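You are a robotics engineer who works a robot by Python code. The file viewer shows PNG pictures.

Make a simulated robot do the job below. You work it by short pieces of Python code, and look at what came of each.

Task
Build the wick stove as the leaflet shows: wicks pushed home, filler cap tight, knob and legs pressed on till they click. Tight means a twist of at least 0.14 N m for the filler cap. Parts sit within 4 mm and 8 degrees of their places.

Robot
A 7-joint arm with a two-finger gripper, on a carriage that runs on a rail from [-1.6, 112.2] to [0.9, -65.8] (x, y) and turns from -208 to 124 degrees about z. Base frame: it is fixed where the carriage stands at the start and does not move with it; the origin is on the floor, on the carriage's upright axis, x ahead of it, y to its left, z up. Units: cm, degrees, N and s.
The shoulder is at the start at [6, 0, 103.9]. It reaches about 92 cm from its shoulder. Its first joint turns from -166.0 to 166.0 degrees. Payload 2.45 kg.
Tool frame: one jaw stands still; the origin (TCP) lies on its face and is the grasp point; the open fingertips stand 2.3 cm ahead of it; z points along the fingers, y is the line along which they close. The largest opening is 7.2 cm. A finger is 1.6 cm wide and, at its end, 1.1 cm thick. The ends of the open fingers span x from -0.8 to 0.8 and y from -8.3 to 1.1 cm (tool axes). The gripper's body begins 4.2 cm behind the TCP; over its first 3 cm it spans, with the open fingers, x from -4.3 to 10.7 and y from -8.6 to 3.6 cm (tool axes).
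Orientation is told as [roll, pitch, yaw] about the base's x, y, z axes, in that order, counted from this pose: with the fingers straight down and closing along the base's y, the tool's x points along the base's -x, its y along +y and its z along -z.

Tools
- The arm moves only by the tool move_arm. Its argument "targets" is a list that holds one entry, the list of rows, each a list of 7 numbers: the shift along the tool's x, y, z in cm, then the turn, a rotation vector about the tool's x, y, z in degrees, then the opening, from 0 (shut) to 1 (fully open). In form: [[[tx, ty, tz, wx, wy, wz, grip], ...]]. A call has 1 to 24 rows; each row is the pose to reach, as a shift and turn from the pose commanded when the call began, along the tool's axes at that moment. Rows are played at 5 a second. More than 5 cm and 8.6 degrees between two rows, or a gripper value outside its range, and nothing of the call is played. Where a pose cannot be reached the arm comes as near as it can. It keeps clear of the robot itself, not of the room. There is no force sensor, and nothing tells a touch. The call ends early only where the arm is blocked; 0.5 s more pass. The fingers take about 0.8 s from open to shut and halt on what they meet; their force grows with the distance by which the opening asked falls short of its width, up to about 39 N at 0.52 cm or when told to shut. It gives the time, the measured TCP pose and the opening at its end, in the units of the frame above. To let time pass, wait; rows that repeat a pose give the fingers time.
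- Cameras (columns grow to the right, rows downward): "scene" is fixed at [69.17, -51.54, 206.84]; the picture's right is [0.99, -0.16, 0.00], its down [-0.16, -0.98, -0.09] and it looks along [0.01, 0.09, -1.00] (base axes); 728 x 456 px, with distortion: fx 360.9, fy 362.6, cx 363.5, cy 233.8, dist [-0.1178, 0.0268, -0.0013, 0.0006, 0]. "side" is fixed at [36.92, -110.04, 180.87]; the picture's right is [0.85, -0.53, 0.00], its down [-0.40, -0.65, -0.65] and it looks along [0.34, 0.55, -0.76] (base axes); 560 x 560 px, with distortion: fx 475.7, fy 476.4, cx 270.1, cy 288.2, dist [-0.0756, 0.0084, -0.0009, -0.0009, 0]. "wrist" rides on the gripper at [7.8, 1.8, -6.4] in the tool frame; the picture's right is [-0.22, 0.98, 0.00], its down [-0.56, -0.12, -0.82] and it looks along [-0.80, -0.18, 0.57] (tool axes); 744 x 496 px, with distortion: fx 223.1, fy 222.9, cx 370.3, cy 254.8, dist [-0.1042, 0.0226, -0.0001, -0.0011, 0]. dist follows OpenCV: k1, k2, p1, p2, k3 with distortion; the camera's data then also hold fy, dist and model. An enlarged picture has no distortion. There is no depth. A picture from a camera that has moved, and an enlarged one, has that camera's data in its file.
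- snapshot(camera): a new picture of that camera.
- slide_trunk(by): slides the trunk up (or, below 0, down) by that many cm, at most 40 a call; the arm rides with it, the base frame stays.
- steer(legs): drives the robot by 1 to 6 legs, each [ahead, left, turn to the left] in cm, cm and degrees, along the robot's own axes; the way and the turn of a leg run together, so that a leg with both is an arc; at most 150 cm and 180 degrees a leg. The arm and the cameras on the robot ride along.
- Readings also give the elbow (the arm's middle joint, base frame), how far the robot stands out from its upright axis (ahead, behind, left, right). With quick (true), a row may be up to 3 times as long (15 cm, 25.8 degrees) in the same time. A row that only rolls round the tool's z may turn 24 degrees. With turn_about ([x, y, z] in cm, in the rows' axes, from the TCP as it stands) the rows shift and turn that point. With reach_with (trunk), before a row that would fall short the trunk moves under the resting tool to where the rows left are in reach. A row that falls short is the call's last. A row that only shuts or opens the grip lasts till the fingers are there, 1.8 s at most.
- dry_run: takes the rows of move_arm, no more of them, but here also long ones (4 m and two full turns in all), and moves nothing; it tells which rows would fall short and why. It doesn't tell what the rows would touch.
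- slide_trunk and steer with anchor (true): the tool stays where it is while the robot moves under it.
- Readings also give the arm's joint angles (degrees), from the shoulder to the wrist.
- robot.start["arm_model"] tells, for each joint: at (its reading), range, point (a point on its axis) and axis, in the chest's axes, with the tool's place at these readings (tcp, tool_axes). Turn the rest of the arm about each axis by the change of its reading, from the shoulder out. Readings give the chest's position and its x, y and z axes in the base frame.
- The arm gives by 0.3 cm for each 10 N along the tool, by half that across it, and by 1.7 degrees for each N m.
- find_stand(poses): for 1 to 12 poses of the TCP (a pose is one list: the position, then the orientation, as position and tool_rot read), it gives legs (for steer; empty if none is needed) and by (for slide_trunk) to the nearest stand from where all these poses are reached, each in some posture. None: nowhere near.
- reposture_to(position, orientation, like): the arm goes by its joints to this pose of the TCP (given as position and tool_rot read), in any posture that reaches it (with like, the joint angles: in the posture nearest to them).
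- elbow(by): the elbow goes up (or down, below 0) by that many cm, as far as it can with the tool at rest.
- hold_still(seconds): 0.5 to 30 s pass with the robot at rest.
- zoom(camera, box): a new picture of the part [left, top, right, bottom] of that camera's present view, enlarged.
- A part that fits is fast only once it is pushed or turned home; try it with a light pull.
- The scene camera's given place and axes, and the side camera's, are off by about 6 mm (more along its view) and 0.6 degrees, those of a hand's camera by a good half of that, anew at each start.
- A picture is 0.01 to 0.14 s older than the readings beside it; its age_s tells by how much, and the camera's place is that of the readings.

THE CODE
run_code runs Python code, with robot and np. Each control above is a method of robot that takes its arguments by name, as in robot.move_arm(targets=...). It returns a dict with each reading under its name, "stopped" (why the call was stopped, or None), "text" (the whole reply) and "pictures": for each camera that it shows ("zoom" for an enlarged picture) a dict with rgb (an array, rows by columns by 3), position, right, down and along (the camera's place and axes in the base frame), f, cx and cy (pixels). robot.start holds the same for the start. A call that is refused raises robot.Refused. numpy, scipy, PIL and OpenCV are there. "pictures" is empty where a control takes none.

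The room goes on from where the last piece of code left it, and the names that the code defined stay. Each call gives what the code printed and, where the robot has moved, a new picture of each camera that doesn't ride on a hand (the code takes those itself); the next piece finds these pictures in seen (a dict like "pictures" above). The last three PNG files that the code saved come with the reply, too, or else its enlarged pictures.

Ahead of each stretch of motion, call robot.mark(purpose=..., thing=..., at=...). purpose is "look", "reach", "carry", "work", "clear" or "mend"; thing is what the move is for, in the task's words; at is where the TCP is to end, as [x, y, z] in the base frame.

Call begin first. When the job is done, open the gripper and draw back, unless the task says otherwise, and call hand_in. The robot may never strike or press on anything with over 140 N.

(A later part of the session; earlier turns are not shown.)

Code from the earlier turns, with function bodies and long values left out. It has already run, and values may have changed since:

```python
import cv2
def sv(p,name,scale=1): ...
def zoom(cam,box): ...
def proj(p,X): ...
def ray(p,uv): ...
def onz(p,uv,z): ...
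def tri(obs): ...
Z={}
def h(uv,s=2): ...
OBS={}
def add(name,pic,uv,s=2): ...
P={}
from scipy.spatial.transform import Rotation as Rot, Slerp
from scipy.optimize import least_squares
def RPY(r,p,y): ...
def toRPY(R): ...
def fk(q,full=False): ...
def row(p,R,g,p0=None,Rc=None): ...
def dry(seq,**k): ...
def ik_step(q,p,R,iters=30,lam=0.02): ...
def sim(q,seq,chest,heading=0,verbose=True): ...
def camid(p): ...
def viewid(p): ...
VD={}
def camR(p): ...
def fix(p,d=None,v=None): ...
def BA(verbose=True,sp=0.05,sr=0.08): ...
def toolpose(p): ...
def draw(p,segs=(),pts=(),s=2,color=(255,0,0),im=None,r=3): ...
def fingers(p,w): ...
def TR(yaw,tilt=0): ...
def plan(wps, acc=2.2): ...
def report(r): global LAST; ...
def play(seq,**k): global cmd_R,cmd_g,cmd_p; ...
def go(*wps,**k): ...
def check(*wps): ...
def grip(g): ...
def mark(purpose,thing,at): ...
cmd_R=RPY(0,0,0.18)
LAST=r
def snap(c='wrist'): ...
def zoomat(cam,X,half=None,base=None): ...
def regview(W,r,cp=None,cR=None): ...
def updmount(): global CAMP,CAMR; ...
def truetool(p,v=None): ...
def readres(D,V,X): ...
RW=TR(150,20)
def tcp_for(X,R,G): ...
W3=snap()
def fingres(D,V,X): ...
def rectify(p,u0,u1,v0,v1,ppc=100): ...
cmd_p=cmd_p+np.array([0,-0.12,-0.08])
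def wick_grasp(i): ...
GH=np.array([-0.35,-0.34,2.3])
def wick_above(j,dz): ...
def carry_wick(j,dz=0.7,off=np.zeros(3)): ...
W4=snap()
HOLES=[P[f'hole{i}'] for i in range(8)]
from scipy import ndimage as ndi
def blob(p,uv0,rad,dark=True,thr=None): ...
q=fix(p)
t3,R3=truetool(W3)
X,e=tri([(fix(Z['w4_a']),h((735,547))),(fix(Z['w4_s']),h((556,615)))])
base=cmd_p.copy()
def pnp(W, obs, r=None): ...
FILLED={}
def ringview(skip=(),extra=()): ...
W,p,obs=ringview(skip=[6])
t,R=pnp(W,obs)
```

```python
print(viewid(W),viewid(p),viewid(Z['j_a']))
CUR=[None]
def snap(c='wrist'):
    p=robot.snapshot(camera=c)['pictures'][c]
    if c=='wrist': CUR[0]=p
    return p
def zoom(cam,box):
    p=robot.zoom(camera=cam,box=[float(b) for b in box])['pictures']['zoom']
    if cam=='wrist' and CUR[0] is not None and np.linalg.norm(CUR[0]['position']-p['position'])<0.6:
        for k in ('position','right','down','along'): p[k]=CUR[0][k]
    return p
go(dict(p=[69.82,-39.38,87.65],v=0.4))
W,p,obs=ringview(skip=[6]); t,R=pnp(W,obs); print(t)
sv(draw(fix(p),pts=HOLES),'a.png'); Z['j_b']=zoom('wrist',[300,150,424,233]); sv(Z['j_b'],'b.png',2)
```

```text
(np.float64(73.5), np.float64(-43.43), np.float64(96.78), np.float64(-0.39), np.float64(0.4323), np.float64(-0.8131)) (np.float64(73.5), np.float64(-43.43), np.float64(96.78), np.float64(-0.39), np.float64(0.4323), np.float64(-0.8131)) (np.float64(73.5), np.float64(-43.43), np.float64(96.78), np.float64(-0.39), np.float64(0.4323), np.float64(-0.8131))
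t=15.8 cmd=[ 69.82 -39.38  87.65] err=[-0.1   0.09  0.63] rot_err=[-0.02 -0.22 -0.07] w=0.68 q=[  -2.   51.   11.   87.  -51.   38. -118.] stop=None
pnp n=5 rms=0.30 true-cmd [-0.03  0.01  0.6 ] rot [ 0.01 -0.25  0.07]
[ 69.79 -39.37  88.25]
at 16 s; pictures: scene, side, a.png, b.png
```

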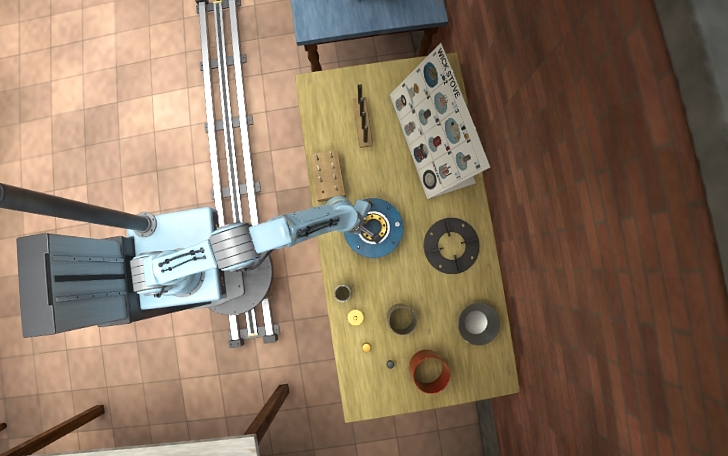

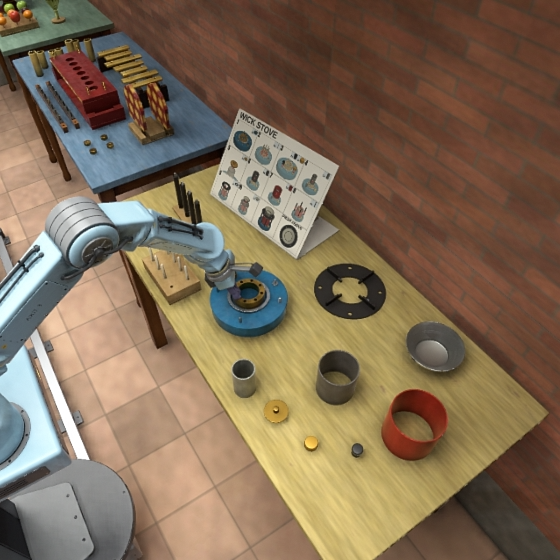

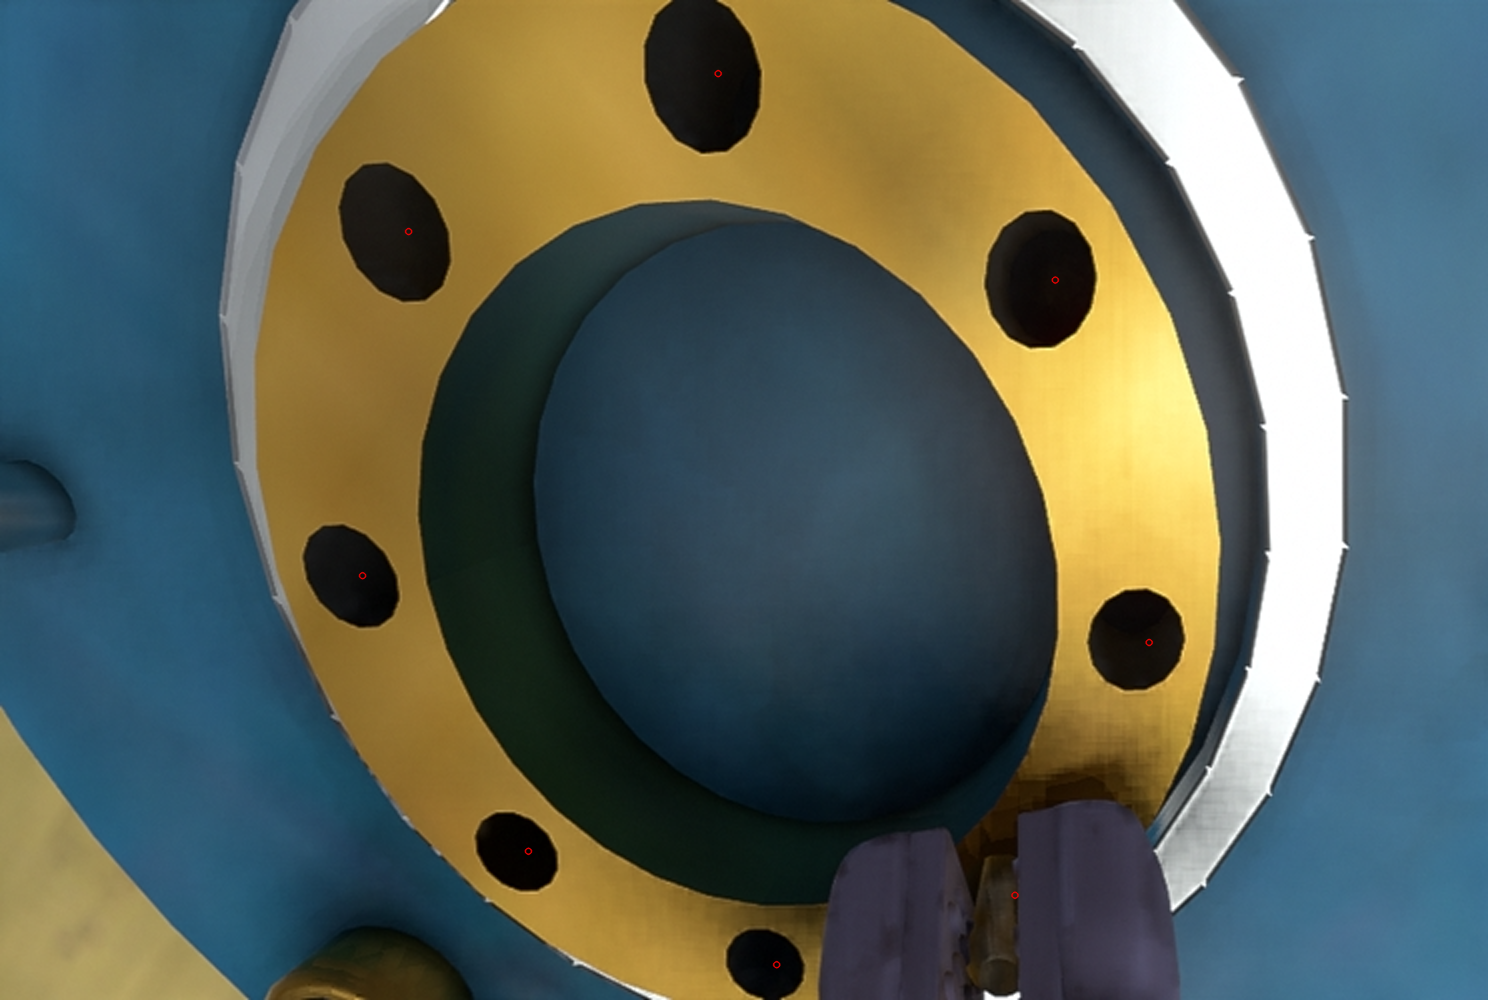

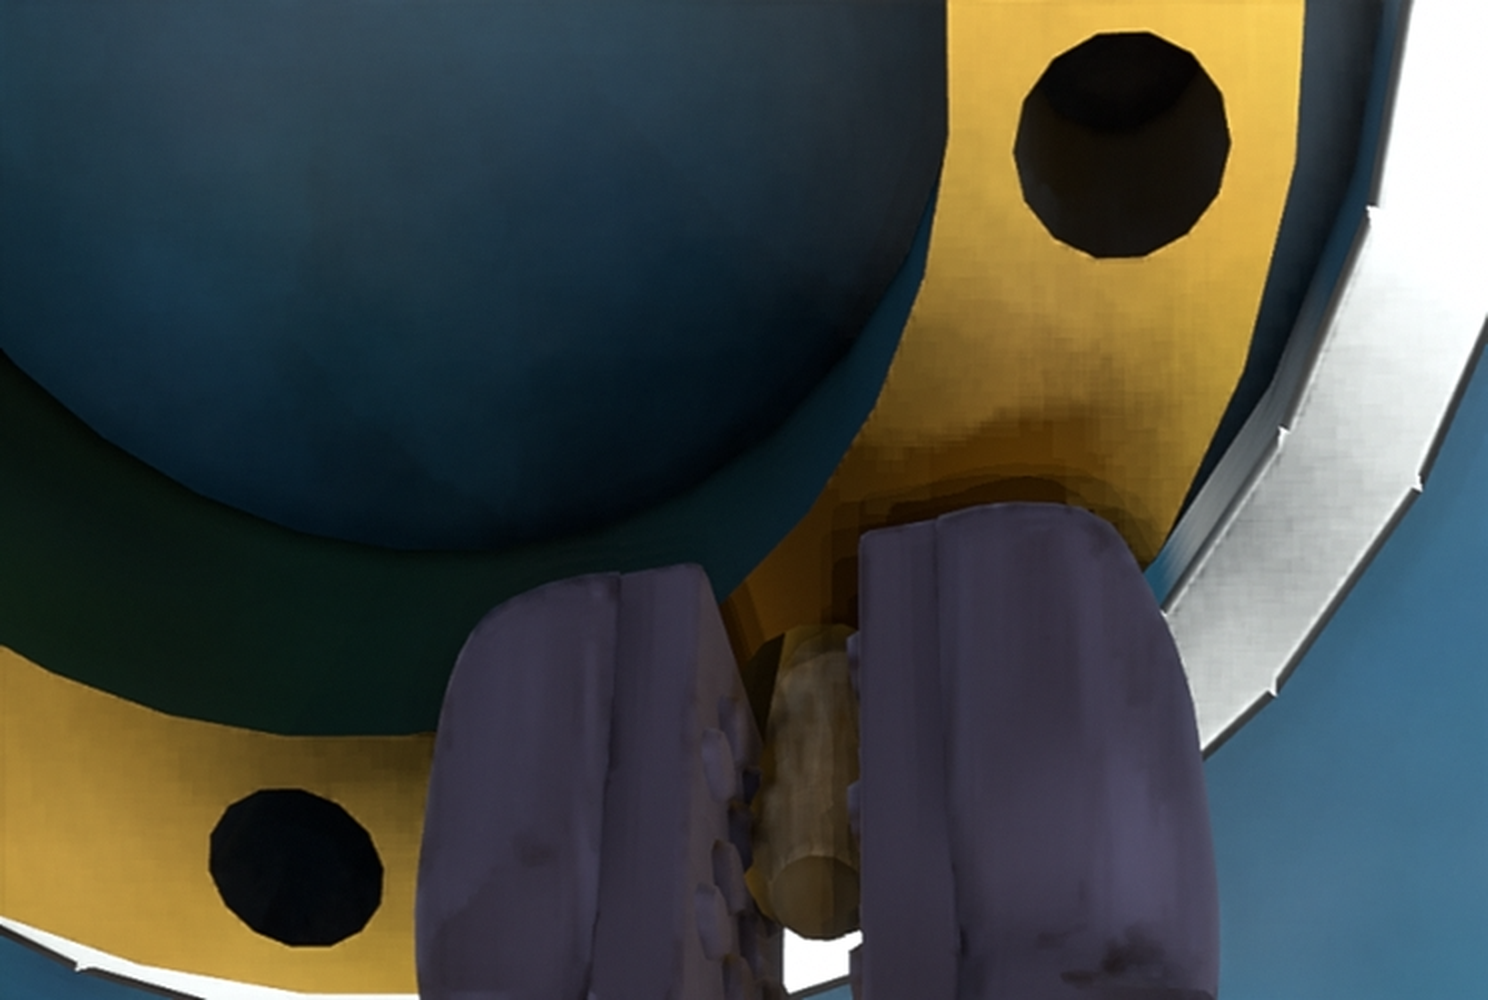

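```python
HOLES=[P[f'hole{i}'] for i in range(8)]
play([(np.array([69.82,-39.38,88.0]),RW,0.0),(np.array([69.82,-39.38,88.27]),RW,0.0)])
W,p,obs=ringview(skip=[6]); t,R=pnp(W,obs); print(t)
Z['j_c']=zoom('wrist',[300,150,424,233]); sv(Z['j_c'],'b.png',1)
```

```text
t=16.4 cmd=[ 69.82 -39.38  88.27] err=[-0.09  0.11  0.03] rot_err=[-0.05 -0.09  0.  ] w=0.68 q=[  -2.   51.   11.   87.  -51.   38. -118.] stop=None
pnp n=5 rms=0.31 true-cmd [-0.02  0.03 -0.01] rot [-0.04 -0.11  0.09]
[ 69.8  -39.35  88.26]
at 16 s; pictures: scene, side, b.png
```

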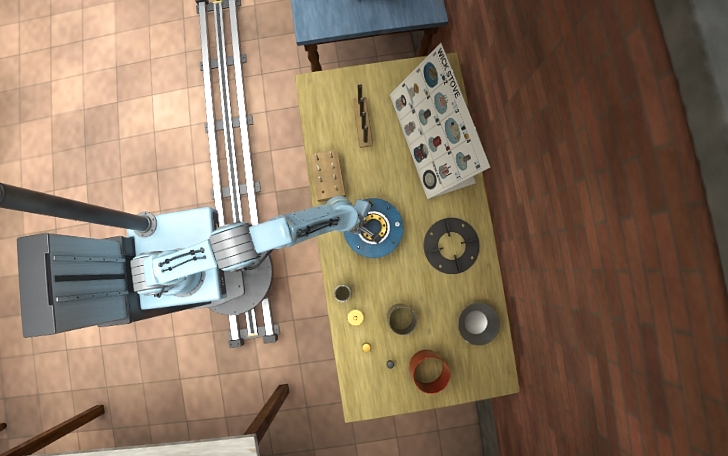

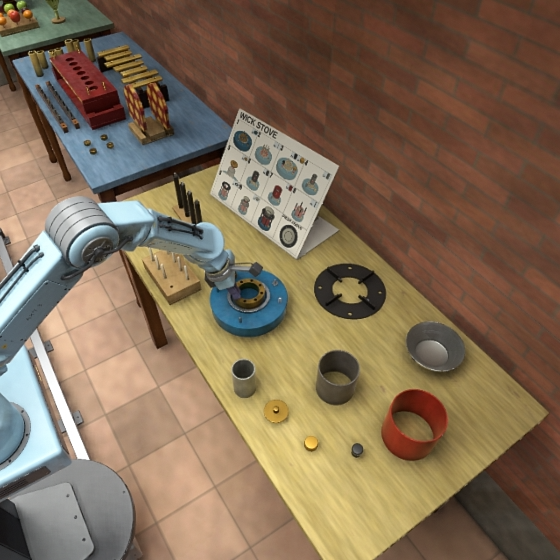

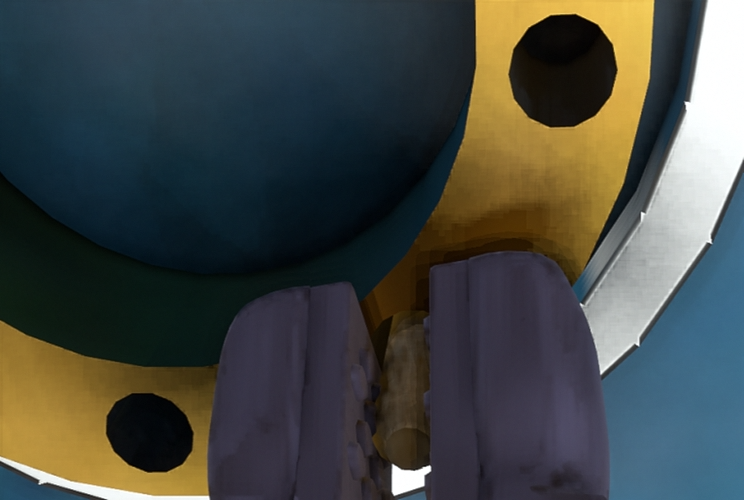

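```python
play([(np.array([69.82,-39.38,88.42]),RW,0.0)])
W,p,obs=ringview(skip=[6]); t,R=pnp(W,obs); print(t)
Z['j_c']=zoom('wrist',[300,150,424,233]); sv(Z['j_c'],'b.png',1)
```

```text
t=16.9 cmd=[ 69.82 -39.38  88.42] err=[0.04 0.   0.01] rot_err=[0.05 0.09 0.1 ] w=0.68 q=[  -2.   51.   11.   87.  -51.   38. -119.] stop=None
pnp n=6 rms=0.26 true-cmd [-0.    0.01  0.  ] rot [0.03 0.07 0.11]
[ 69.82 -39.37  88.42]
at 17 s; pictures: scene, side, b.png
```

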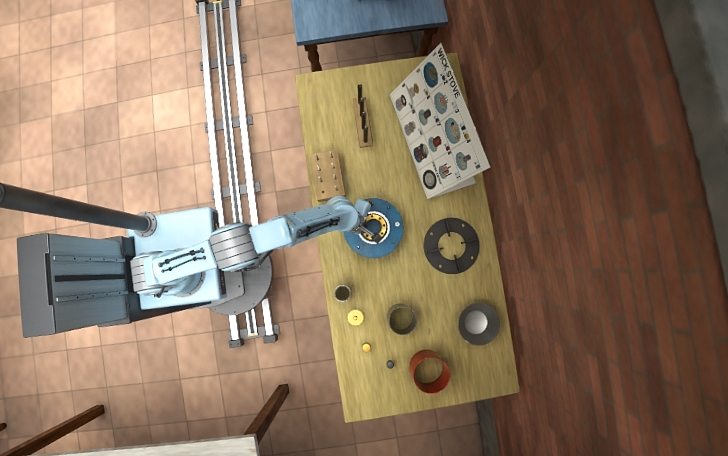

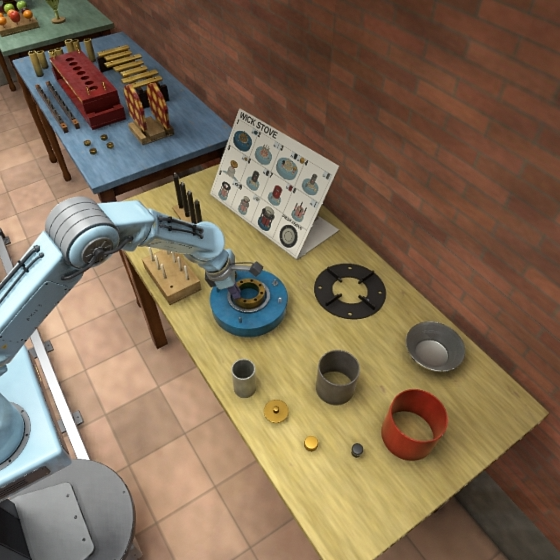

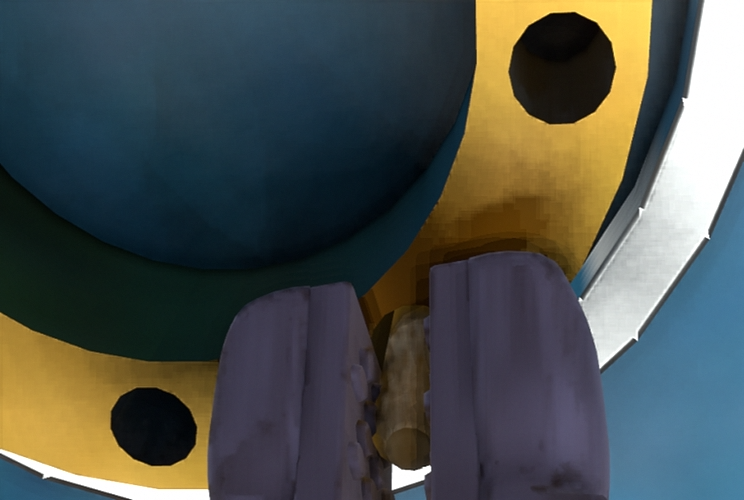

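```python
def probe(z,xy=None,skip=(),v=0.7):
    xy=cmd_p[:2] if xy is None else xy
    go(dict(p=[xy[0],xy[1],z],v=v))
    W,p,obs=ringview(skip=skip); t,R=pnp(W,obs); return t
mark('work','wick',[69.82,-39.38,88.25])
go(dict(p=[69.82,-39.38,90.0],v=1.2))
print(probe(88.6,skip=[6])); print(probe(88.33,skip=[6])); print(probe(87.35,skip=[6]))
Z['j_c']=zoom('wrist',[300,150,424,233]); sv(Z['j_c'],'b.png',1)
```

```text
t=17.6 cmd=[ 69.82 -39.38  90.  ] err=[ 0.05 -0.04 -0.03] rot_err=[0.05 0.09 0.  ] w=0.68 q=[  -2.   50.   12.   86.  -50.   40. -121.] stop=None
t=18.5 cmd=[ 69.82 -39.38  88.6 ] err=[0.03 0.12 0.07] rot_err=[0.05 0.09 0.1 ] w=0.68 q=[  -2.   51.   11.   87.  -51.   39. -119.] stop=None
pnp n=6 rms=0.21 true-cmd [ 0.01 -0.    0.04] rot [-0.    0.06  0.12]
[ 69.83 -39.38  88.64]
t=19.1 cmd=[ 69.82 -39.38  88.33] err=[ 0.15  0.16 -0.05] rot_err=[0.05 0.09 0.  ] w=0.68 q=[  -2.   51.   11.   87.  -51.   38. -119.] stop=None
pnp n=5 rms=0.28 true-cmd [0.02 0.   0.  ] rot [0.05 0.1  0.06]
[ 69.84 -39.38  88.33]
t=19.8 cmd=[ 69.82 -39.38  87.35] err=[0.05 0.14 0.84] rot_err=[-0.12 -0.39  0.13] w=0.68 q=[  -3.   51.   11.   87.  -51.   38. -118.] stop=None
pnp n=5 rms=0.26 true-cmd [-0.02  0.09  0.88] rot [-0.11 -0.41  0.14]
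[ 69.8  -39.29  88.23]
at 20 s; pictures: scene, side, b.png
```

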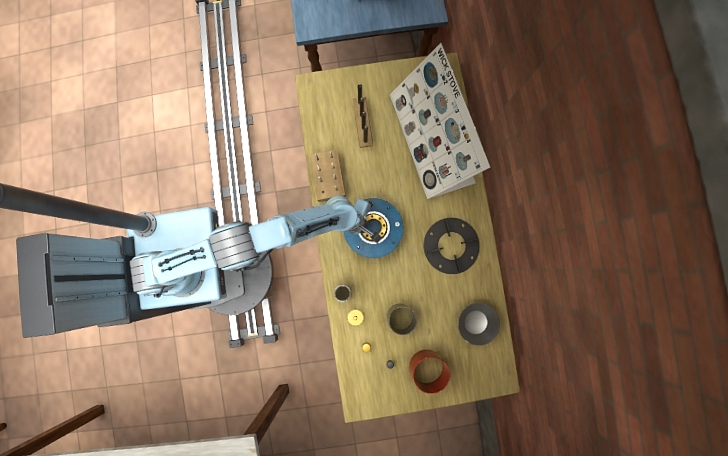

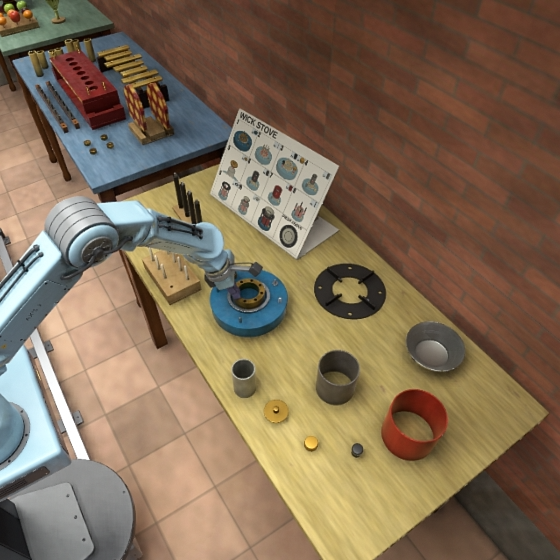

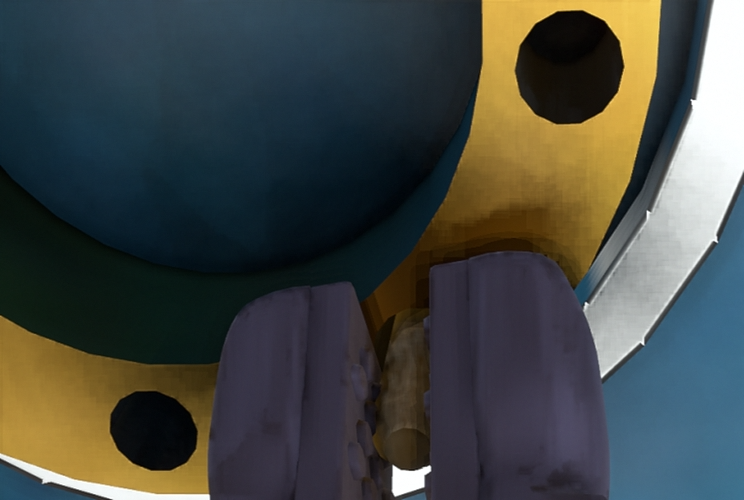

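```python
print(probe(88.33,skip=[6],v=0.5))
Z['j_d']=zoom('wrist',[300,150,424,233]); sv(Z['j_d'],'b.png',1)
for k in ['j_a','j_b','j_c','j_d']: print(k,blob(Z[k],(562,72),55),blob(Z[k],(150,432),45))
```

```text
t=20.5 cmd=[ 69.82 -39.38  88.33] err=[ 0.07  0.16 -0.12] rot_err=[ 0.03 -0.13  0.03] w=0.68 q=[  -2.   51.   11.   87.  -51.   38. -118.] stop=None
pnp n=5 rms=0.24 true-cmd [-0.01  0.11 -0.08] rot [ 0.   -0.1   0.09]
[ 69.81 -39.27  88.25]
j_a (array([559.79,  73.12]), np.float64(55.04825261958537)) None
j_b (array([560.55,  72.13]), np.float64(55.082935970261175)) None
j_c (array([568.95,  66.91]), np.float64(55.281942958352815)) None
j_d (array([571.87,  64.25]), np.float64(55.31072514542195)) None
at 21 s; pictures: scene, side, b.png
```

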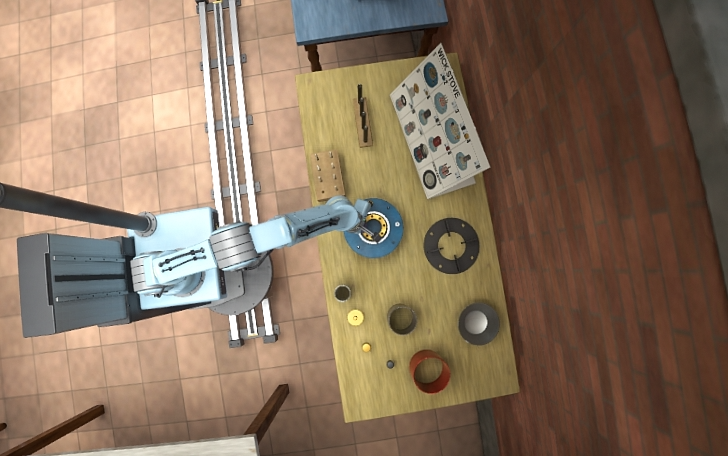

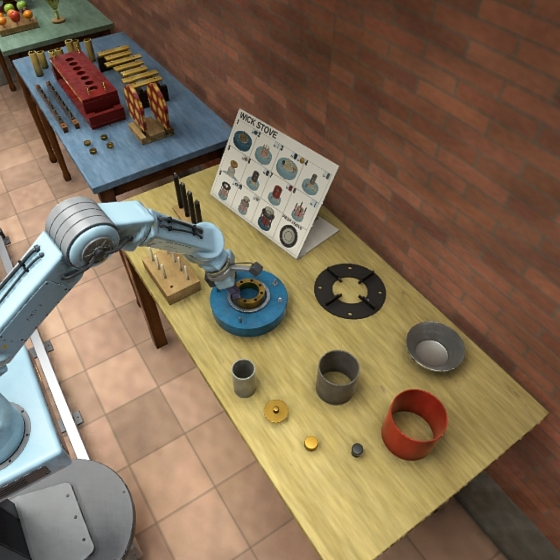

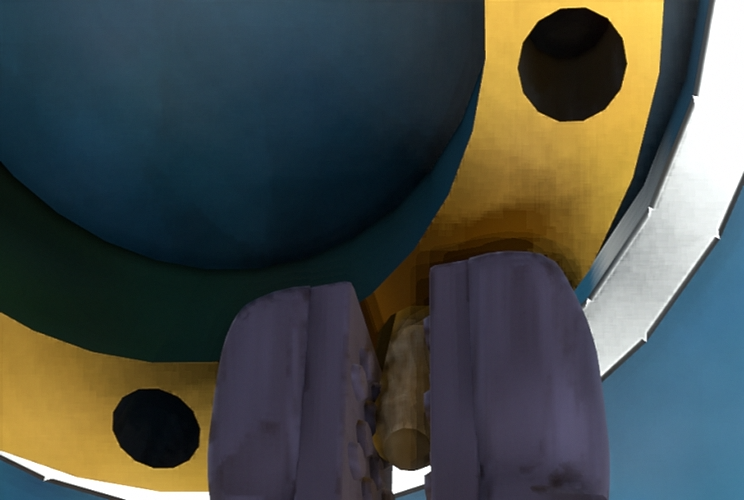

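```python
print(probe(88.45,skip=[6],v=0.5))
Z['j_e']=zoom('wrist',[300,150,424,233]); sv(Z['j_e'],'b.png',1)
for k in ['j_d','j_e']: print(k,blob(Z[k],(562,72),55))
zs=zoom('side',[202,255,295,348]); 
for i in [1,2,3,4]:
    uv=proj(fix(zs),P[f'hole{i}'])[0]; b=blob(zs,uv,11); b0=blob(Z['side_tank'],uv,11); print(i,b and b0 and b[0]-b0[0])
```

```text
t=21.2 cmd=[ 69.82 -39.38  88.45] err=[-0.06  0.15  0.07] rot_err=[ 0.11 -0.18 -0.03] w=0.68 q=[  -2.   51.   11.   87.  -51.   38. -119.] stop=None
pnp n=5 rms=0.25 true-cmd [-0.01  0.01 -0.03] rot [ 0.09 -0.1   0.06]
[ 69.81 -39.37  88.42]
j_d (array([571.87,  64.25]), np.float64(55.31072514542195))
j_e (array([561.87,  68.1 ]), np.float64(54.3440808553536))
1 [0. 0.]
2 [-0.01  0.04]
3 [0. 0.]
4 [ 0.   -0.03]
at 21 s; pictures: scene, side, b.png
```

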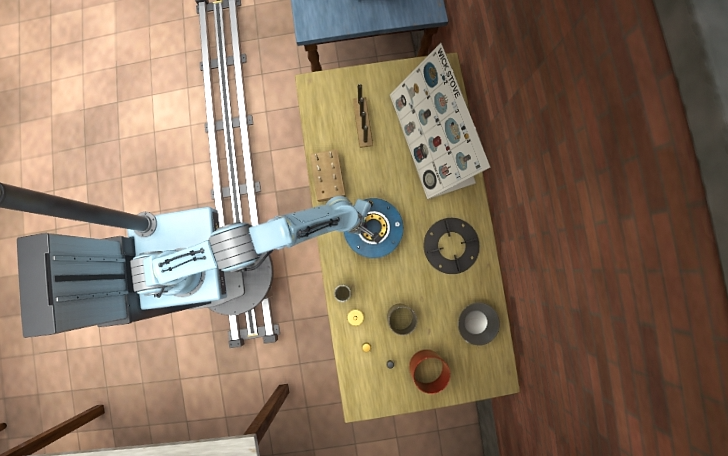

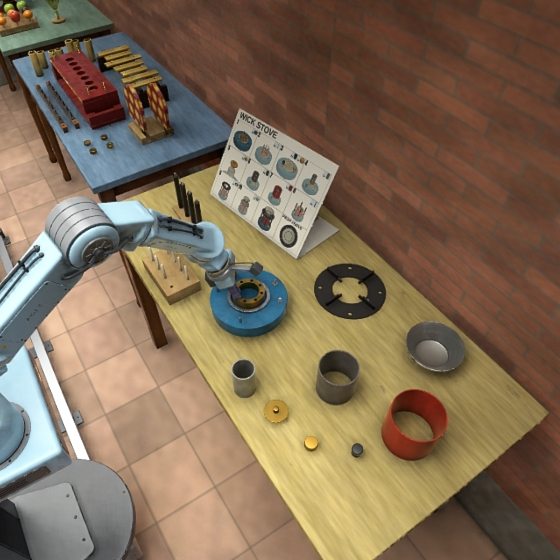

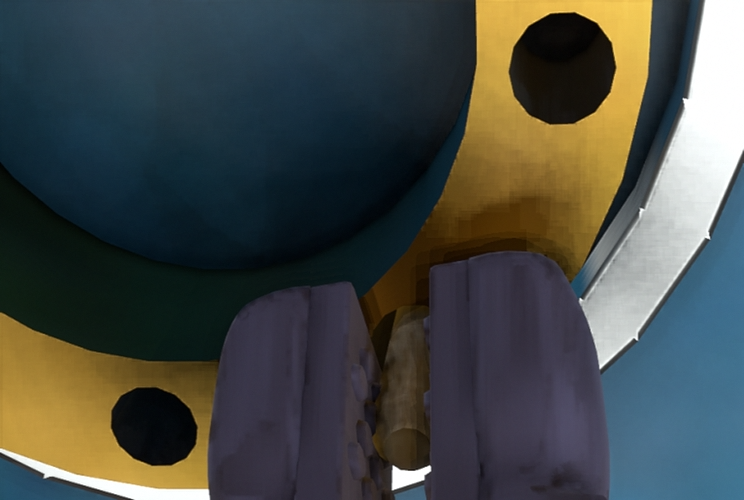

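```python
for k in ['j_a','j_b','j_c','j_d','j_e']:
    p=fix(Z[k]); t,R=truetool(Z[k]); X=onz(p,h((815,898)),t[2]-0.98)[0]; print(k,t,X-P['hole6'],R.T@(X-t))
def crop(p,x0,y0,x1,y1,s=4,gam=0.6):
    a=p['rgb'][y0:y1,x0:x1].astype(float)/255
    return cv2.resize((a**gam*255).astype(np.uint8),None,fx=s,fy=s,interpolation=cv2.INTER_CUBIC)
sv(np.hstack([crop(Z[k],350,290,450,480) for k in ['j_a','j_b','j_d','j_e']]),'a.png')
```

```text
j_a [ 69.8  -39.38  88.25] [-0.09 -0.04  1.77] [-0.01 -0.3   1.04]
j_b [ 69.79 -39.37  88.25] [-0.1  -0.03  1.76] [-0.01 -0.3   1.04]
j_c [ 69.8  -39.29  88.23] [-0.09  0.05  1.75] [-0.01 -0.3   1.04]
j_d [ 69.81 -39.27  88.25] [-0.08  0.07  1.77] [-0.01 -0.3   1.04]
j_e [ 69.81 -39.37  88.42] [-0.08 -0.03  1.93] [-0.01 -0.3   1.04]
at 21 s; pictures: a.png
```

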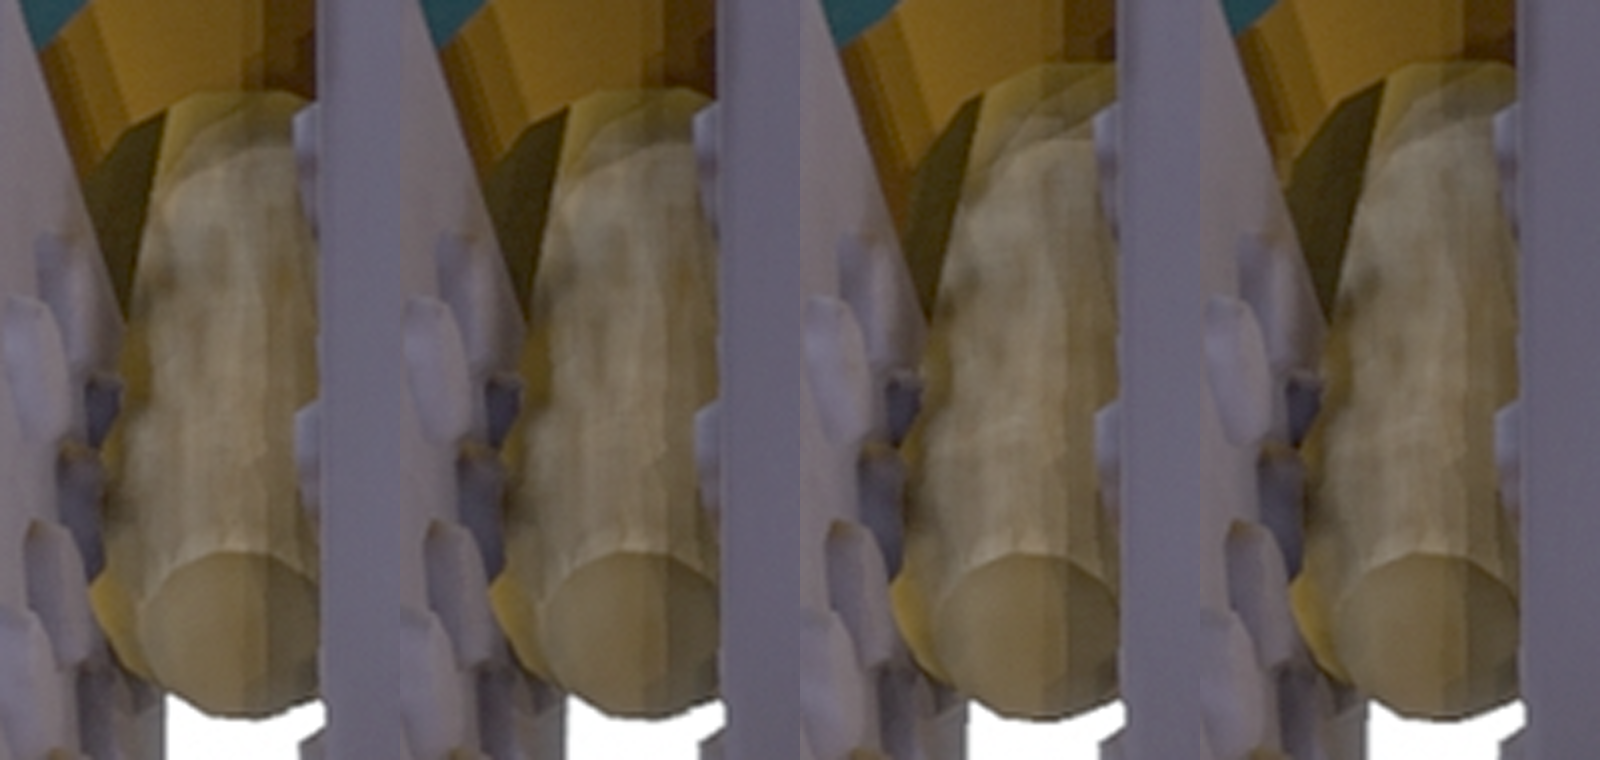

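```python
xy=[69.89,-39.37]
go(dict(p=xy+[89.8],v=1.2),)
go(dict(p=xy+[88.5],v=1.2,b=0.2),dict(p=xy+[87.8],v=0.4))
W,p,obs=ringview(skip=[6]); t0,R=pnp(W,obs); print(t0)
t1=probe(t0[2]+0.075,skip=[6],v=0.5); print(t1)
```

```text
t=22.0 cmd=[ 69.89 -39.37  89.8 ] err=[0.15 0.02 0.04] rot_err=[0.05 0.09 0.  ] w=0.68 q=[  -2.   50.   12.   86.  -50.   40. -120.] stop=None
t=22.8 cmd=[ 69.89 -39.37  87.8 ] err=[0.11 0.11 0.38] rot_err=[-0.02 -0.22  0.13] w=0.68 q=[  -2.   52.   11.   87.  -51.   38. -118.] stop=None
pnp n=5 rms=0.20 true-cmd [-0.06  0.03  0.44] rot [ 0.   -0.14  0.1 ]
[ 69.83 -39.34  88.24]
t=23.7 cmd=[ 69.89 -39.37  88.31] err=[ 0.11  0.08 -0.08] rot_err=[0.13 0.04 0.03] w=0.68 q=[  -2.   51.   11.   87.  -51.   38. -119.] stop=None
pnp n=6 rms=0.24 true-cmd [-0.06 -0.01 -0.04] rot [0.08 0.09 0.08]
[ 69.83 -39.38  88.27]
at 24 s; pictures: scene, side, 173_zoom.png, 176_zoom.png
```

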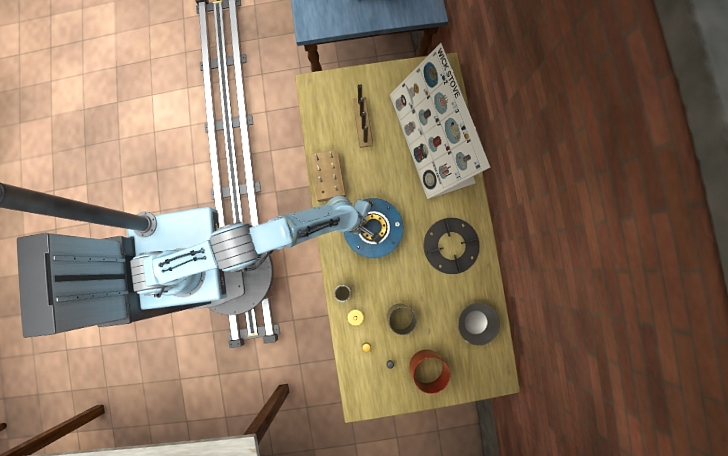

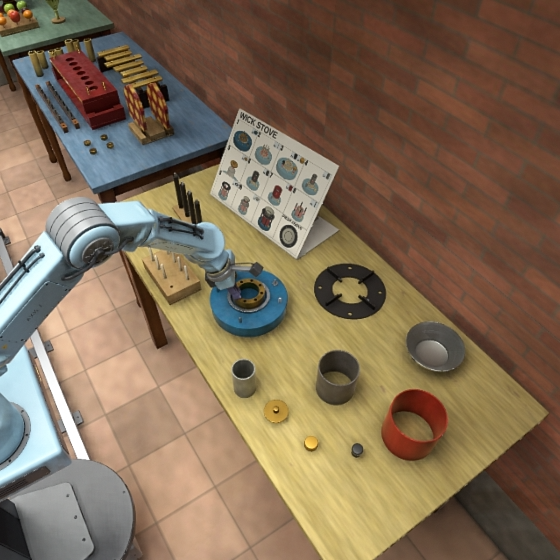

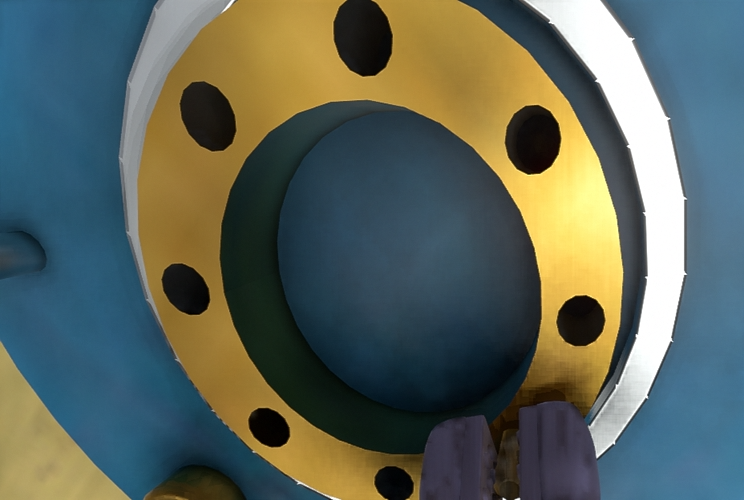

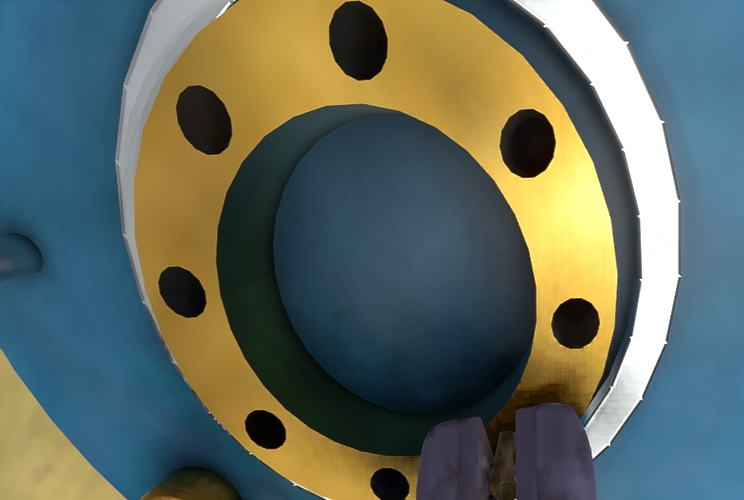

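```python
def ptz(W,G=np.array([-0.35,-0.3,2.3])):
    t,R=truetool(W); return np.round(t+R@G,3)
np.set_printoptions(precision=3)
for k in ['j_a','j_b','j_c','j_d','j_e']: print(k,ptz(Z[k]))
print('press',ptz(W),'pull',ptz(CUR[0]),'if free',cmd_p+RW@np.array([-0.35,-0.3,2.3]))
Z['j_f']=zoom('wrist',[300,150,424,233])
for k in ['j_a','j_b','j_c','j_d','j_e','j_f']: print(k,blob(Z[k],(562,72),55))
sv(np.hstack([crop(Z[k],350,290,450,480) for k in ['j_a','j_d','j_e','j_f']]),'a.png')
np.set_printoptions(precision=2)
```

```text
j_a [ 70.356 -39.349  85.974]
j_b [ 70.349 -39.34   85.967]
j_c [ 70.362 -39.266  85.954]
j_d [ 70.365 -39.236  85.972]
j_e [ 70.364 -39.336  86.138]
press [ 70.38  -39.312  85.957] pull [ 70.377 -39.342  85.991] if free [ 70.436 -39.339  86.031]
j_a (array([559.789,  73.122]), np.float64(55.04825261958537))
j_b (array([560.548,  72.125]), np.float64(55.082935970261175))
j_c (array([568.947,  66.911]), np.float64(55.281942958352815))
j_d (array([571.869,  64.249]), np.float64(55.31072514542195))
j_e (array([561.868,  68.101]), np.float64(54.3440808553536))
j_f (array([562.131,  74.008]), np.float64(54.89770489180882))
at 24 s; pictures: a.png
```

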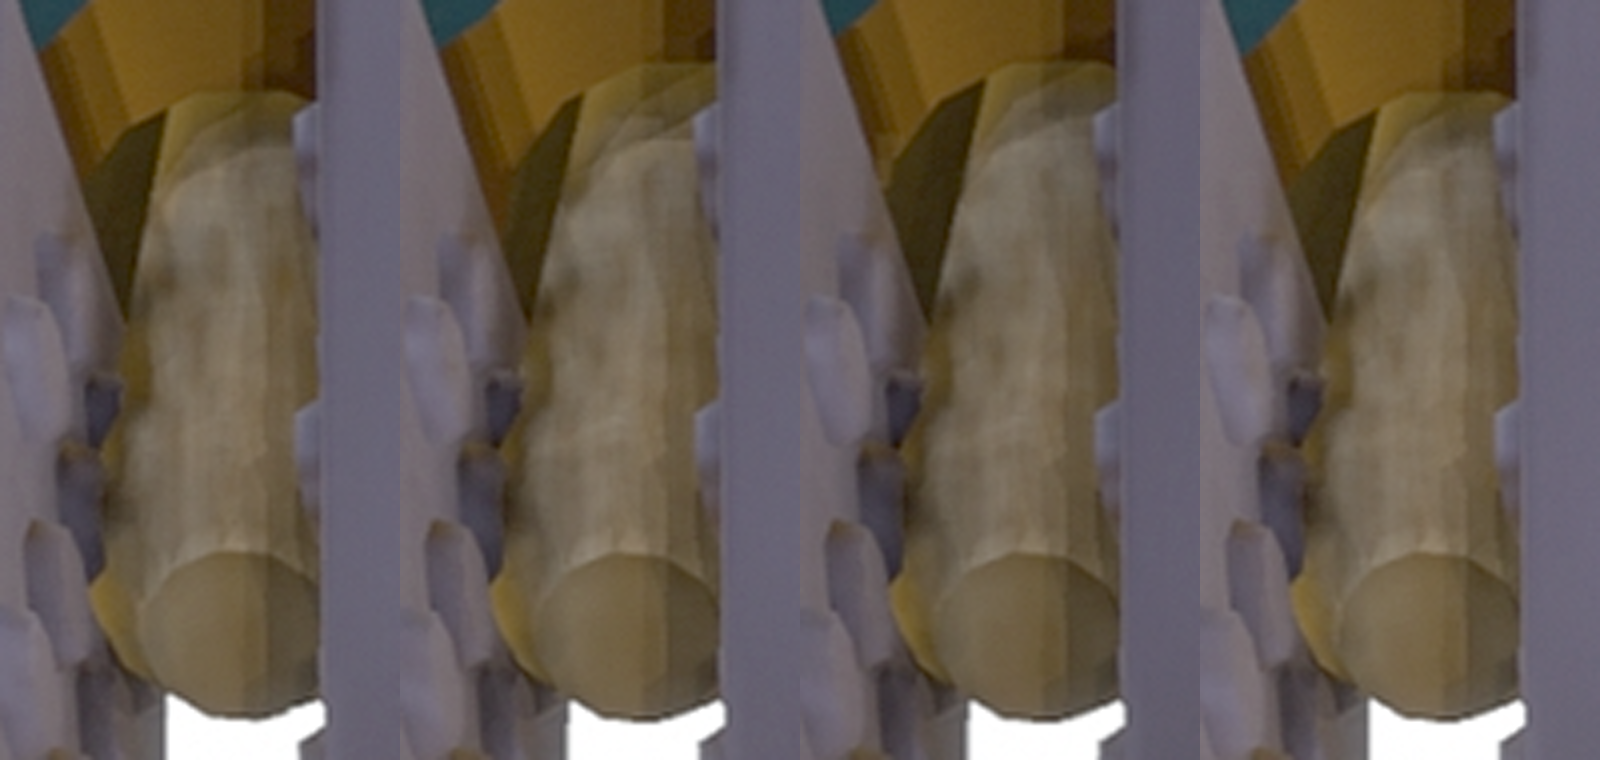

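```python
def norm(p,uv): return (np.array(uv)-[p['cx'],p['cy']])/p['f']*1300
W_,p_,obs_=ringview(skip=[6])
for (pa,Xa,ua) in obs:
    for (pb,Xb,ub) in obs_:
        if np.allclose(Xa,Xb): print(Xa,norm(pa,ua),norm(pb,ub)-norm(pa,ua))
for k in ['j_a','j_b','j_c','j_d','j_e','j_f']:
    b=blob(Z[k],(562,72),55); b2=blob(Z[k],(150,432),28,thr=45); print(k,norm(Z[k],b[0]),b2 and norm(Z[k],b2[0]))
```

```text
[ 73.94 -35.66  85.5 ] [-551.98 -320.71] [-1.46  0.49]
[ 76.49 -36.69  85.5 ] [-738.28 -630.09] [-1.41  1.74]
[ 77.54 -39.23  85.51] [ -688.86 -1017.13] [-2.12  3.2 ]
[ 73.96 -42.84  85.5 ] [  38.24 -965.01] [-3.7   3.22]
[ 71.41 -41.79  85.5 ] [ 145.32 -559.49] [-3.5   1.72]
j_a [ 139.62 -557.91] [-276.26 -193.8 ]
j_b [ 140.39 -558.92] [-276.16 -194.47]
j_c [ 148.86 -564.18] [-270.51 -197.76]
j_d [ 151.81 -566.87] [-267.84 -200.18]
j_e [ 141.72 -562.98] [-270.14 -201.98]
j_f [ 141.99 -557.02] [-273.8  -193.83]
at 24 s; pictures: 180_zoom.png
```

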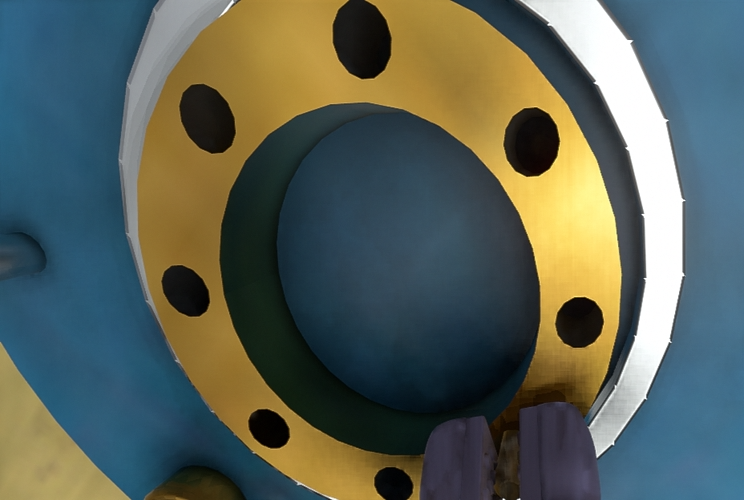

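```python
def comp(R,F):  # commanded offset that gives force F (N, base axes) on the world
    z=R[:,2]; F=np.array(F,float); Fz=z*(z@F); return 0.03*Fz+0.015*(F-Fz)
home=np.array([69.81,-39.29,88.25])
go(dict(p=home,v=0.5,b=0.05),dict(p=home+comp(RW,[0,0,-31]),v=0.4))
W,p,obs=ringview(skip=[6]); t0,R=pnp(W,obs); print(ptz(W)); Z['j_g']=zoom('wrist',[300,150,424,233])
go(dict(p=home+comp(RW,[0,0,3.3]),v=0.5))
W,p,obs=ringview(skip=[6]); t0,R=pnp(W,obs); print(ptz(W)); Z['j_h']=zoom('wrist',[300,150,424,233])
for k in ['j_d','j_e','j_f','j_g','j_h']:
    b=blob(Z[k],(562,72),55); b2=blob(Z[k],(150,432),28,thr=45); print(k,norm(Z[k],b[0]),b[1],b2 and norm(Z[k],b2[0]))
sv(np.hstack([crop(Z[k],350,290,450,480) for k in ['j_d','j_f','j_g','j_h']]),'a.png')
```

```text
t=24.4 cmd=[ 69.94 -39.36  87.37] err=[0.08 0.09 0.8 ] rot_err=[0.13 0.04 0.13] w=0.68 q=[  -2.   52.   11.   86.  -51.   38. -119.] stop=None
pnp n=5 rms=0.24 true-cmd [-0.1   0.01  0.86] rot [0.   0.02 0.11]
[ 70.39 -39.33  85.96]
t=25.2 cmd=[ 69.8  -39.28  88.34] err=[-0.05  0.21 -0.08] rot_err=[ 0.08 -0.05  0.03] w=0.68 q=[  -2.   51.   11.   87.  -51.   38. -118.] stop=None
pnp n=6 rms=0.28 true-cmd [ 0.02  0.03 -0.03] rot [ 0.01 -0.06  0.07]
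[ 70.37 -39.22  86.03]
j_d [ 151.81 -566.87] 55.31072514542195 [-267.84 -200.18]
j_e [ 141.72 -562.98] 54.3440808553536 [-270.14 -201.98]
j_f [ 141.99 -557.02] 54.89770489180882 [-273.8  -193.83]
j_g [ 144.91 -556.18] 55.059816164008595 [-272.48 -192.03]
j_h [ 153.32 -569.63] 55.10315784333217 [-265.14 -203.42]
at 25 s; pictures: scene, side, a.png
```

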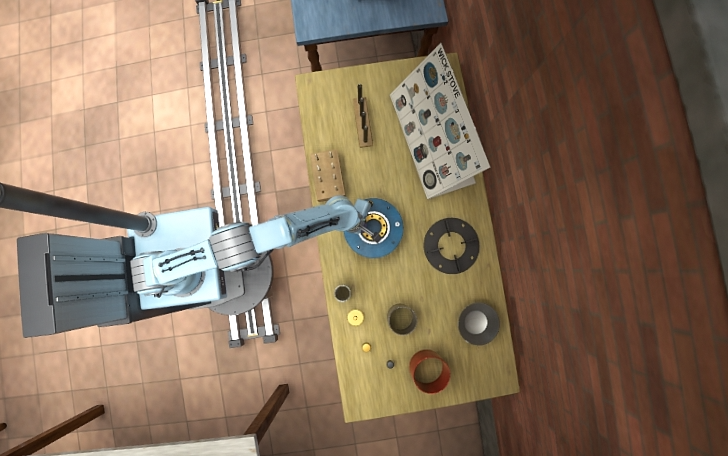

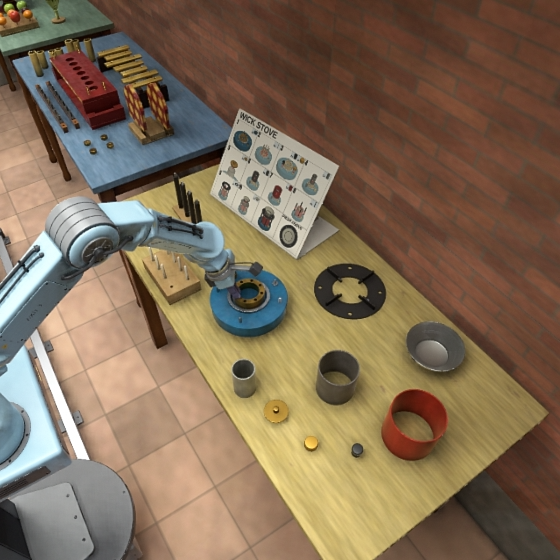

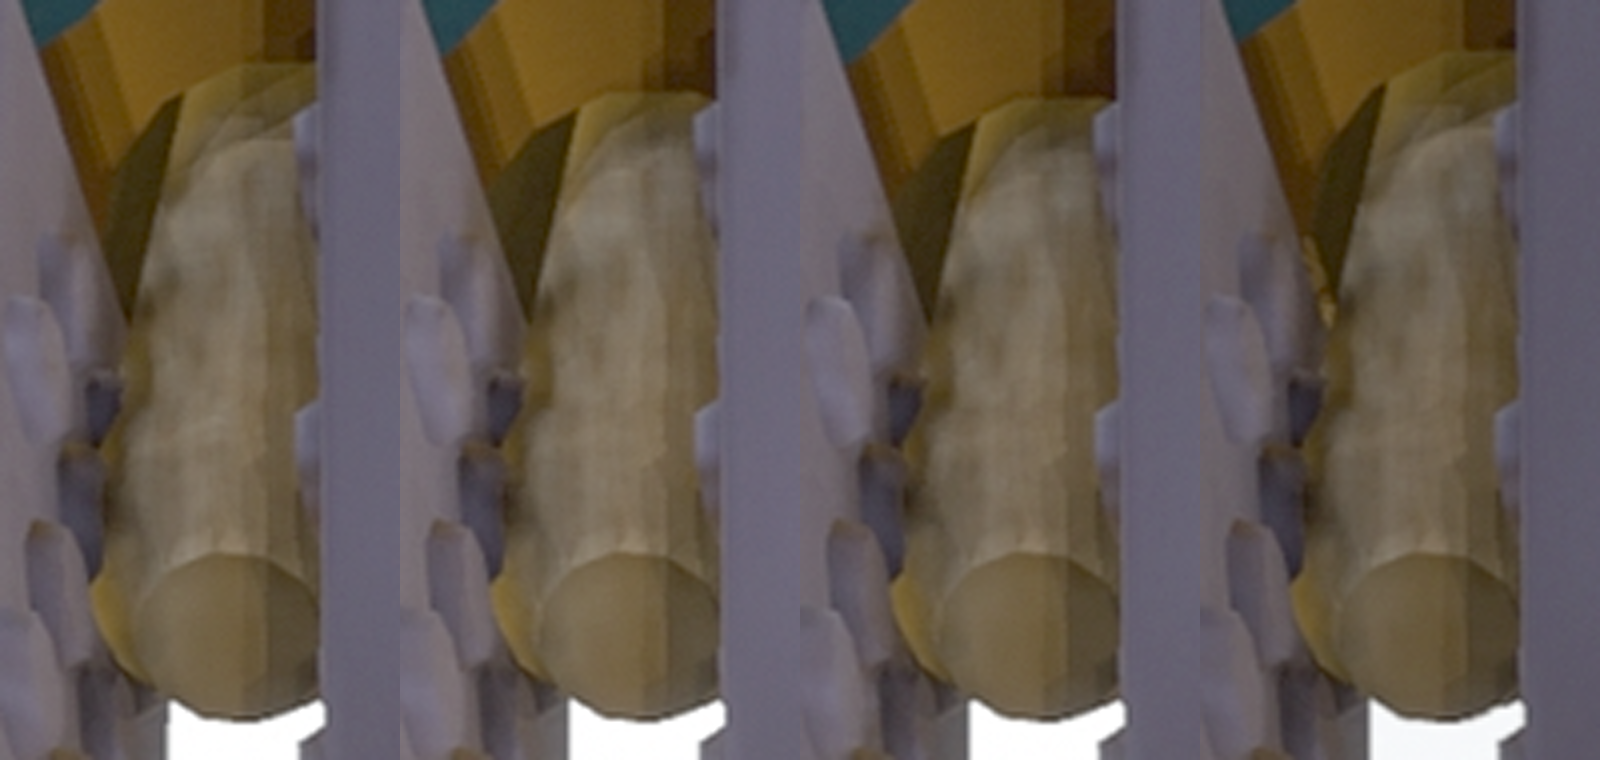

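```python
mark('mend','wick',[69.84,-39.32,88.25])
xy=[69.84,-39.32]
go(dict(p=xy+[89.8],v=1.2))
go(dict(p=xy+[88.5],v=1.0,b=0.2),dict(p=xy+[87.35],v=0.5))
W,p,obs=ringview(skip=[6]); t0,R=pnp(W,obs); print(ptz(W)); Z['j_i']=zoom('wrist',[300,150,424,233])
go(dict(p=xy+[88.29],v=0.6))
W,p,obs=ringview(skip=[6]); t0,R=pnp(W,obs); print(ptz(W)); Z['j_j']=zoom('wrist',[300,150,424,233])
for k in ['j_d','j_e','j_f','j_g','j_h','j_i','j_j']:
    b=blob(Z[k],(562,72),55); b2=blob(Z[k],(150,432),28,thr=45); print(k,norm(Z[k],b[0]),b[1],b2 and norm(Z[k],b2[0]))
sv(np.hstack([crop(Z[k],350,290,450,480) for k in ['j_d','j_h','j_i','j_j']]),'a.png')
```

```text
t=26.0 cmd=[ 69.84 -39.32  89.8 ] err=[0.   0.23 0.05] rot_err=[ 0.03 -0.13  0.03] w=0.68 q=[  -2.   50.   12.   87.  -50.   40. -120.] stop=None
t=27.0 cmd=[ 69.84 -39.32  87.35] err=[0.17 0.15 0.81] rot_err=[ 0.03 -0.13  0.03] w=0.68 q=[  -2.   52.   11.   86.  -51.   38. -118.] stop=None
pnp n=6 rms=0.24 true-cmd [-0.02  0.07  0.89] rot [ 0.01 -0.12  0.07]
[ 70.37 -39.22  85.96]
t=27.8 cmd=[ 69.84 -39.32  88.29] err=[ 0.08  0.23 -0.05] rot_err=[-0.13 -0.04 -0.03] w=0.68 q=[  -2.   51.   11.   87.  -51.   38. -119.] stop=None
pnp n=5 rms=0.27 true-cmd [-0.01  0.07  0.02] rot [-0.06 -0.04  0.04]
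[ 70.38 -39.22  86.03]
j_d [ 151.81 -566.87] 55.31072514542195 [-267.84 -200.18]
j_e [ 141.72 -562.98] 54.3440808553536 [-270.14 -201.98]
j_f [ 141.99 -557.02] 54.89770489180882 [-273.8  -193.83]
j_g [ 144.91 -556.18] 55.059816164008595 [-272.48 -192.03]
j_h [ 153.32 -569.63] 55.10315784333217 [-265.14 -203.42]
j_i [ 154.24 -568.26] 55.45441200140528 [-266.33 -200.26]
j_j [ 154.26 -569.22] 55.08582526376524 [-264.14 -203.  ]
at 28 s; pictures: scene, side, a.png
```

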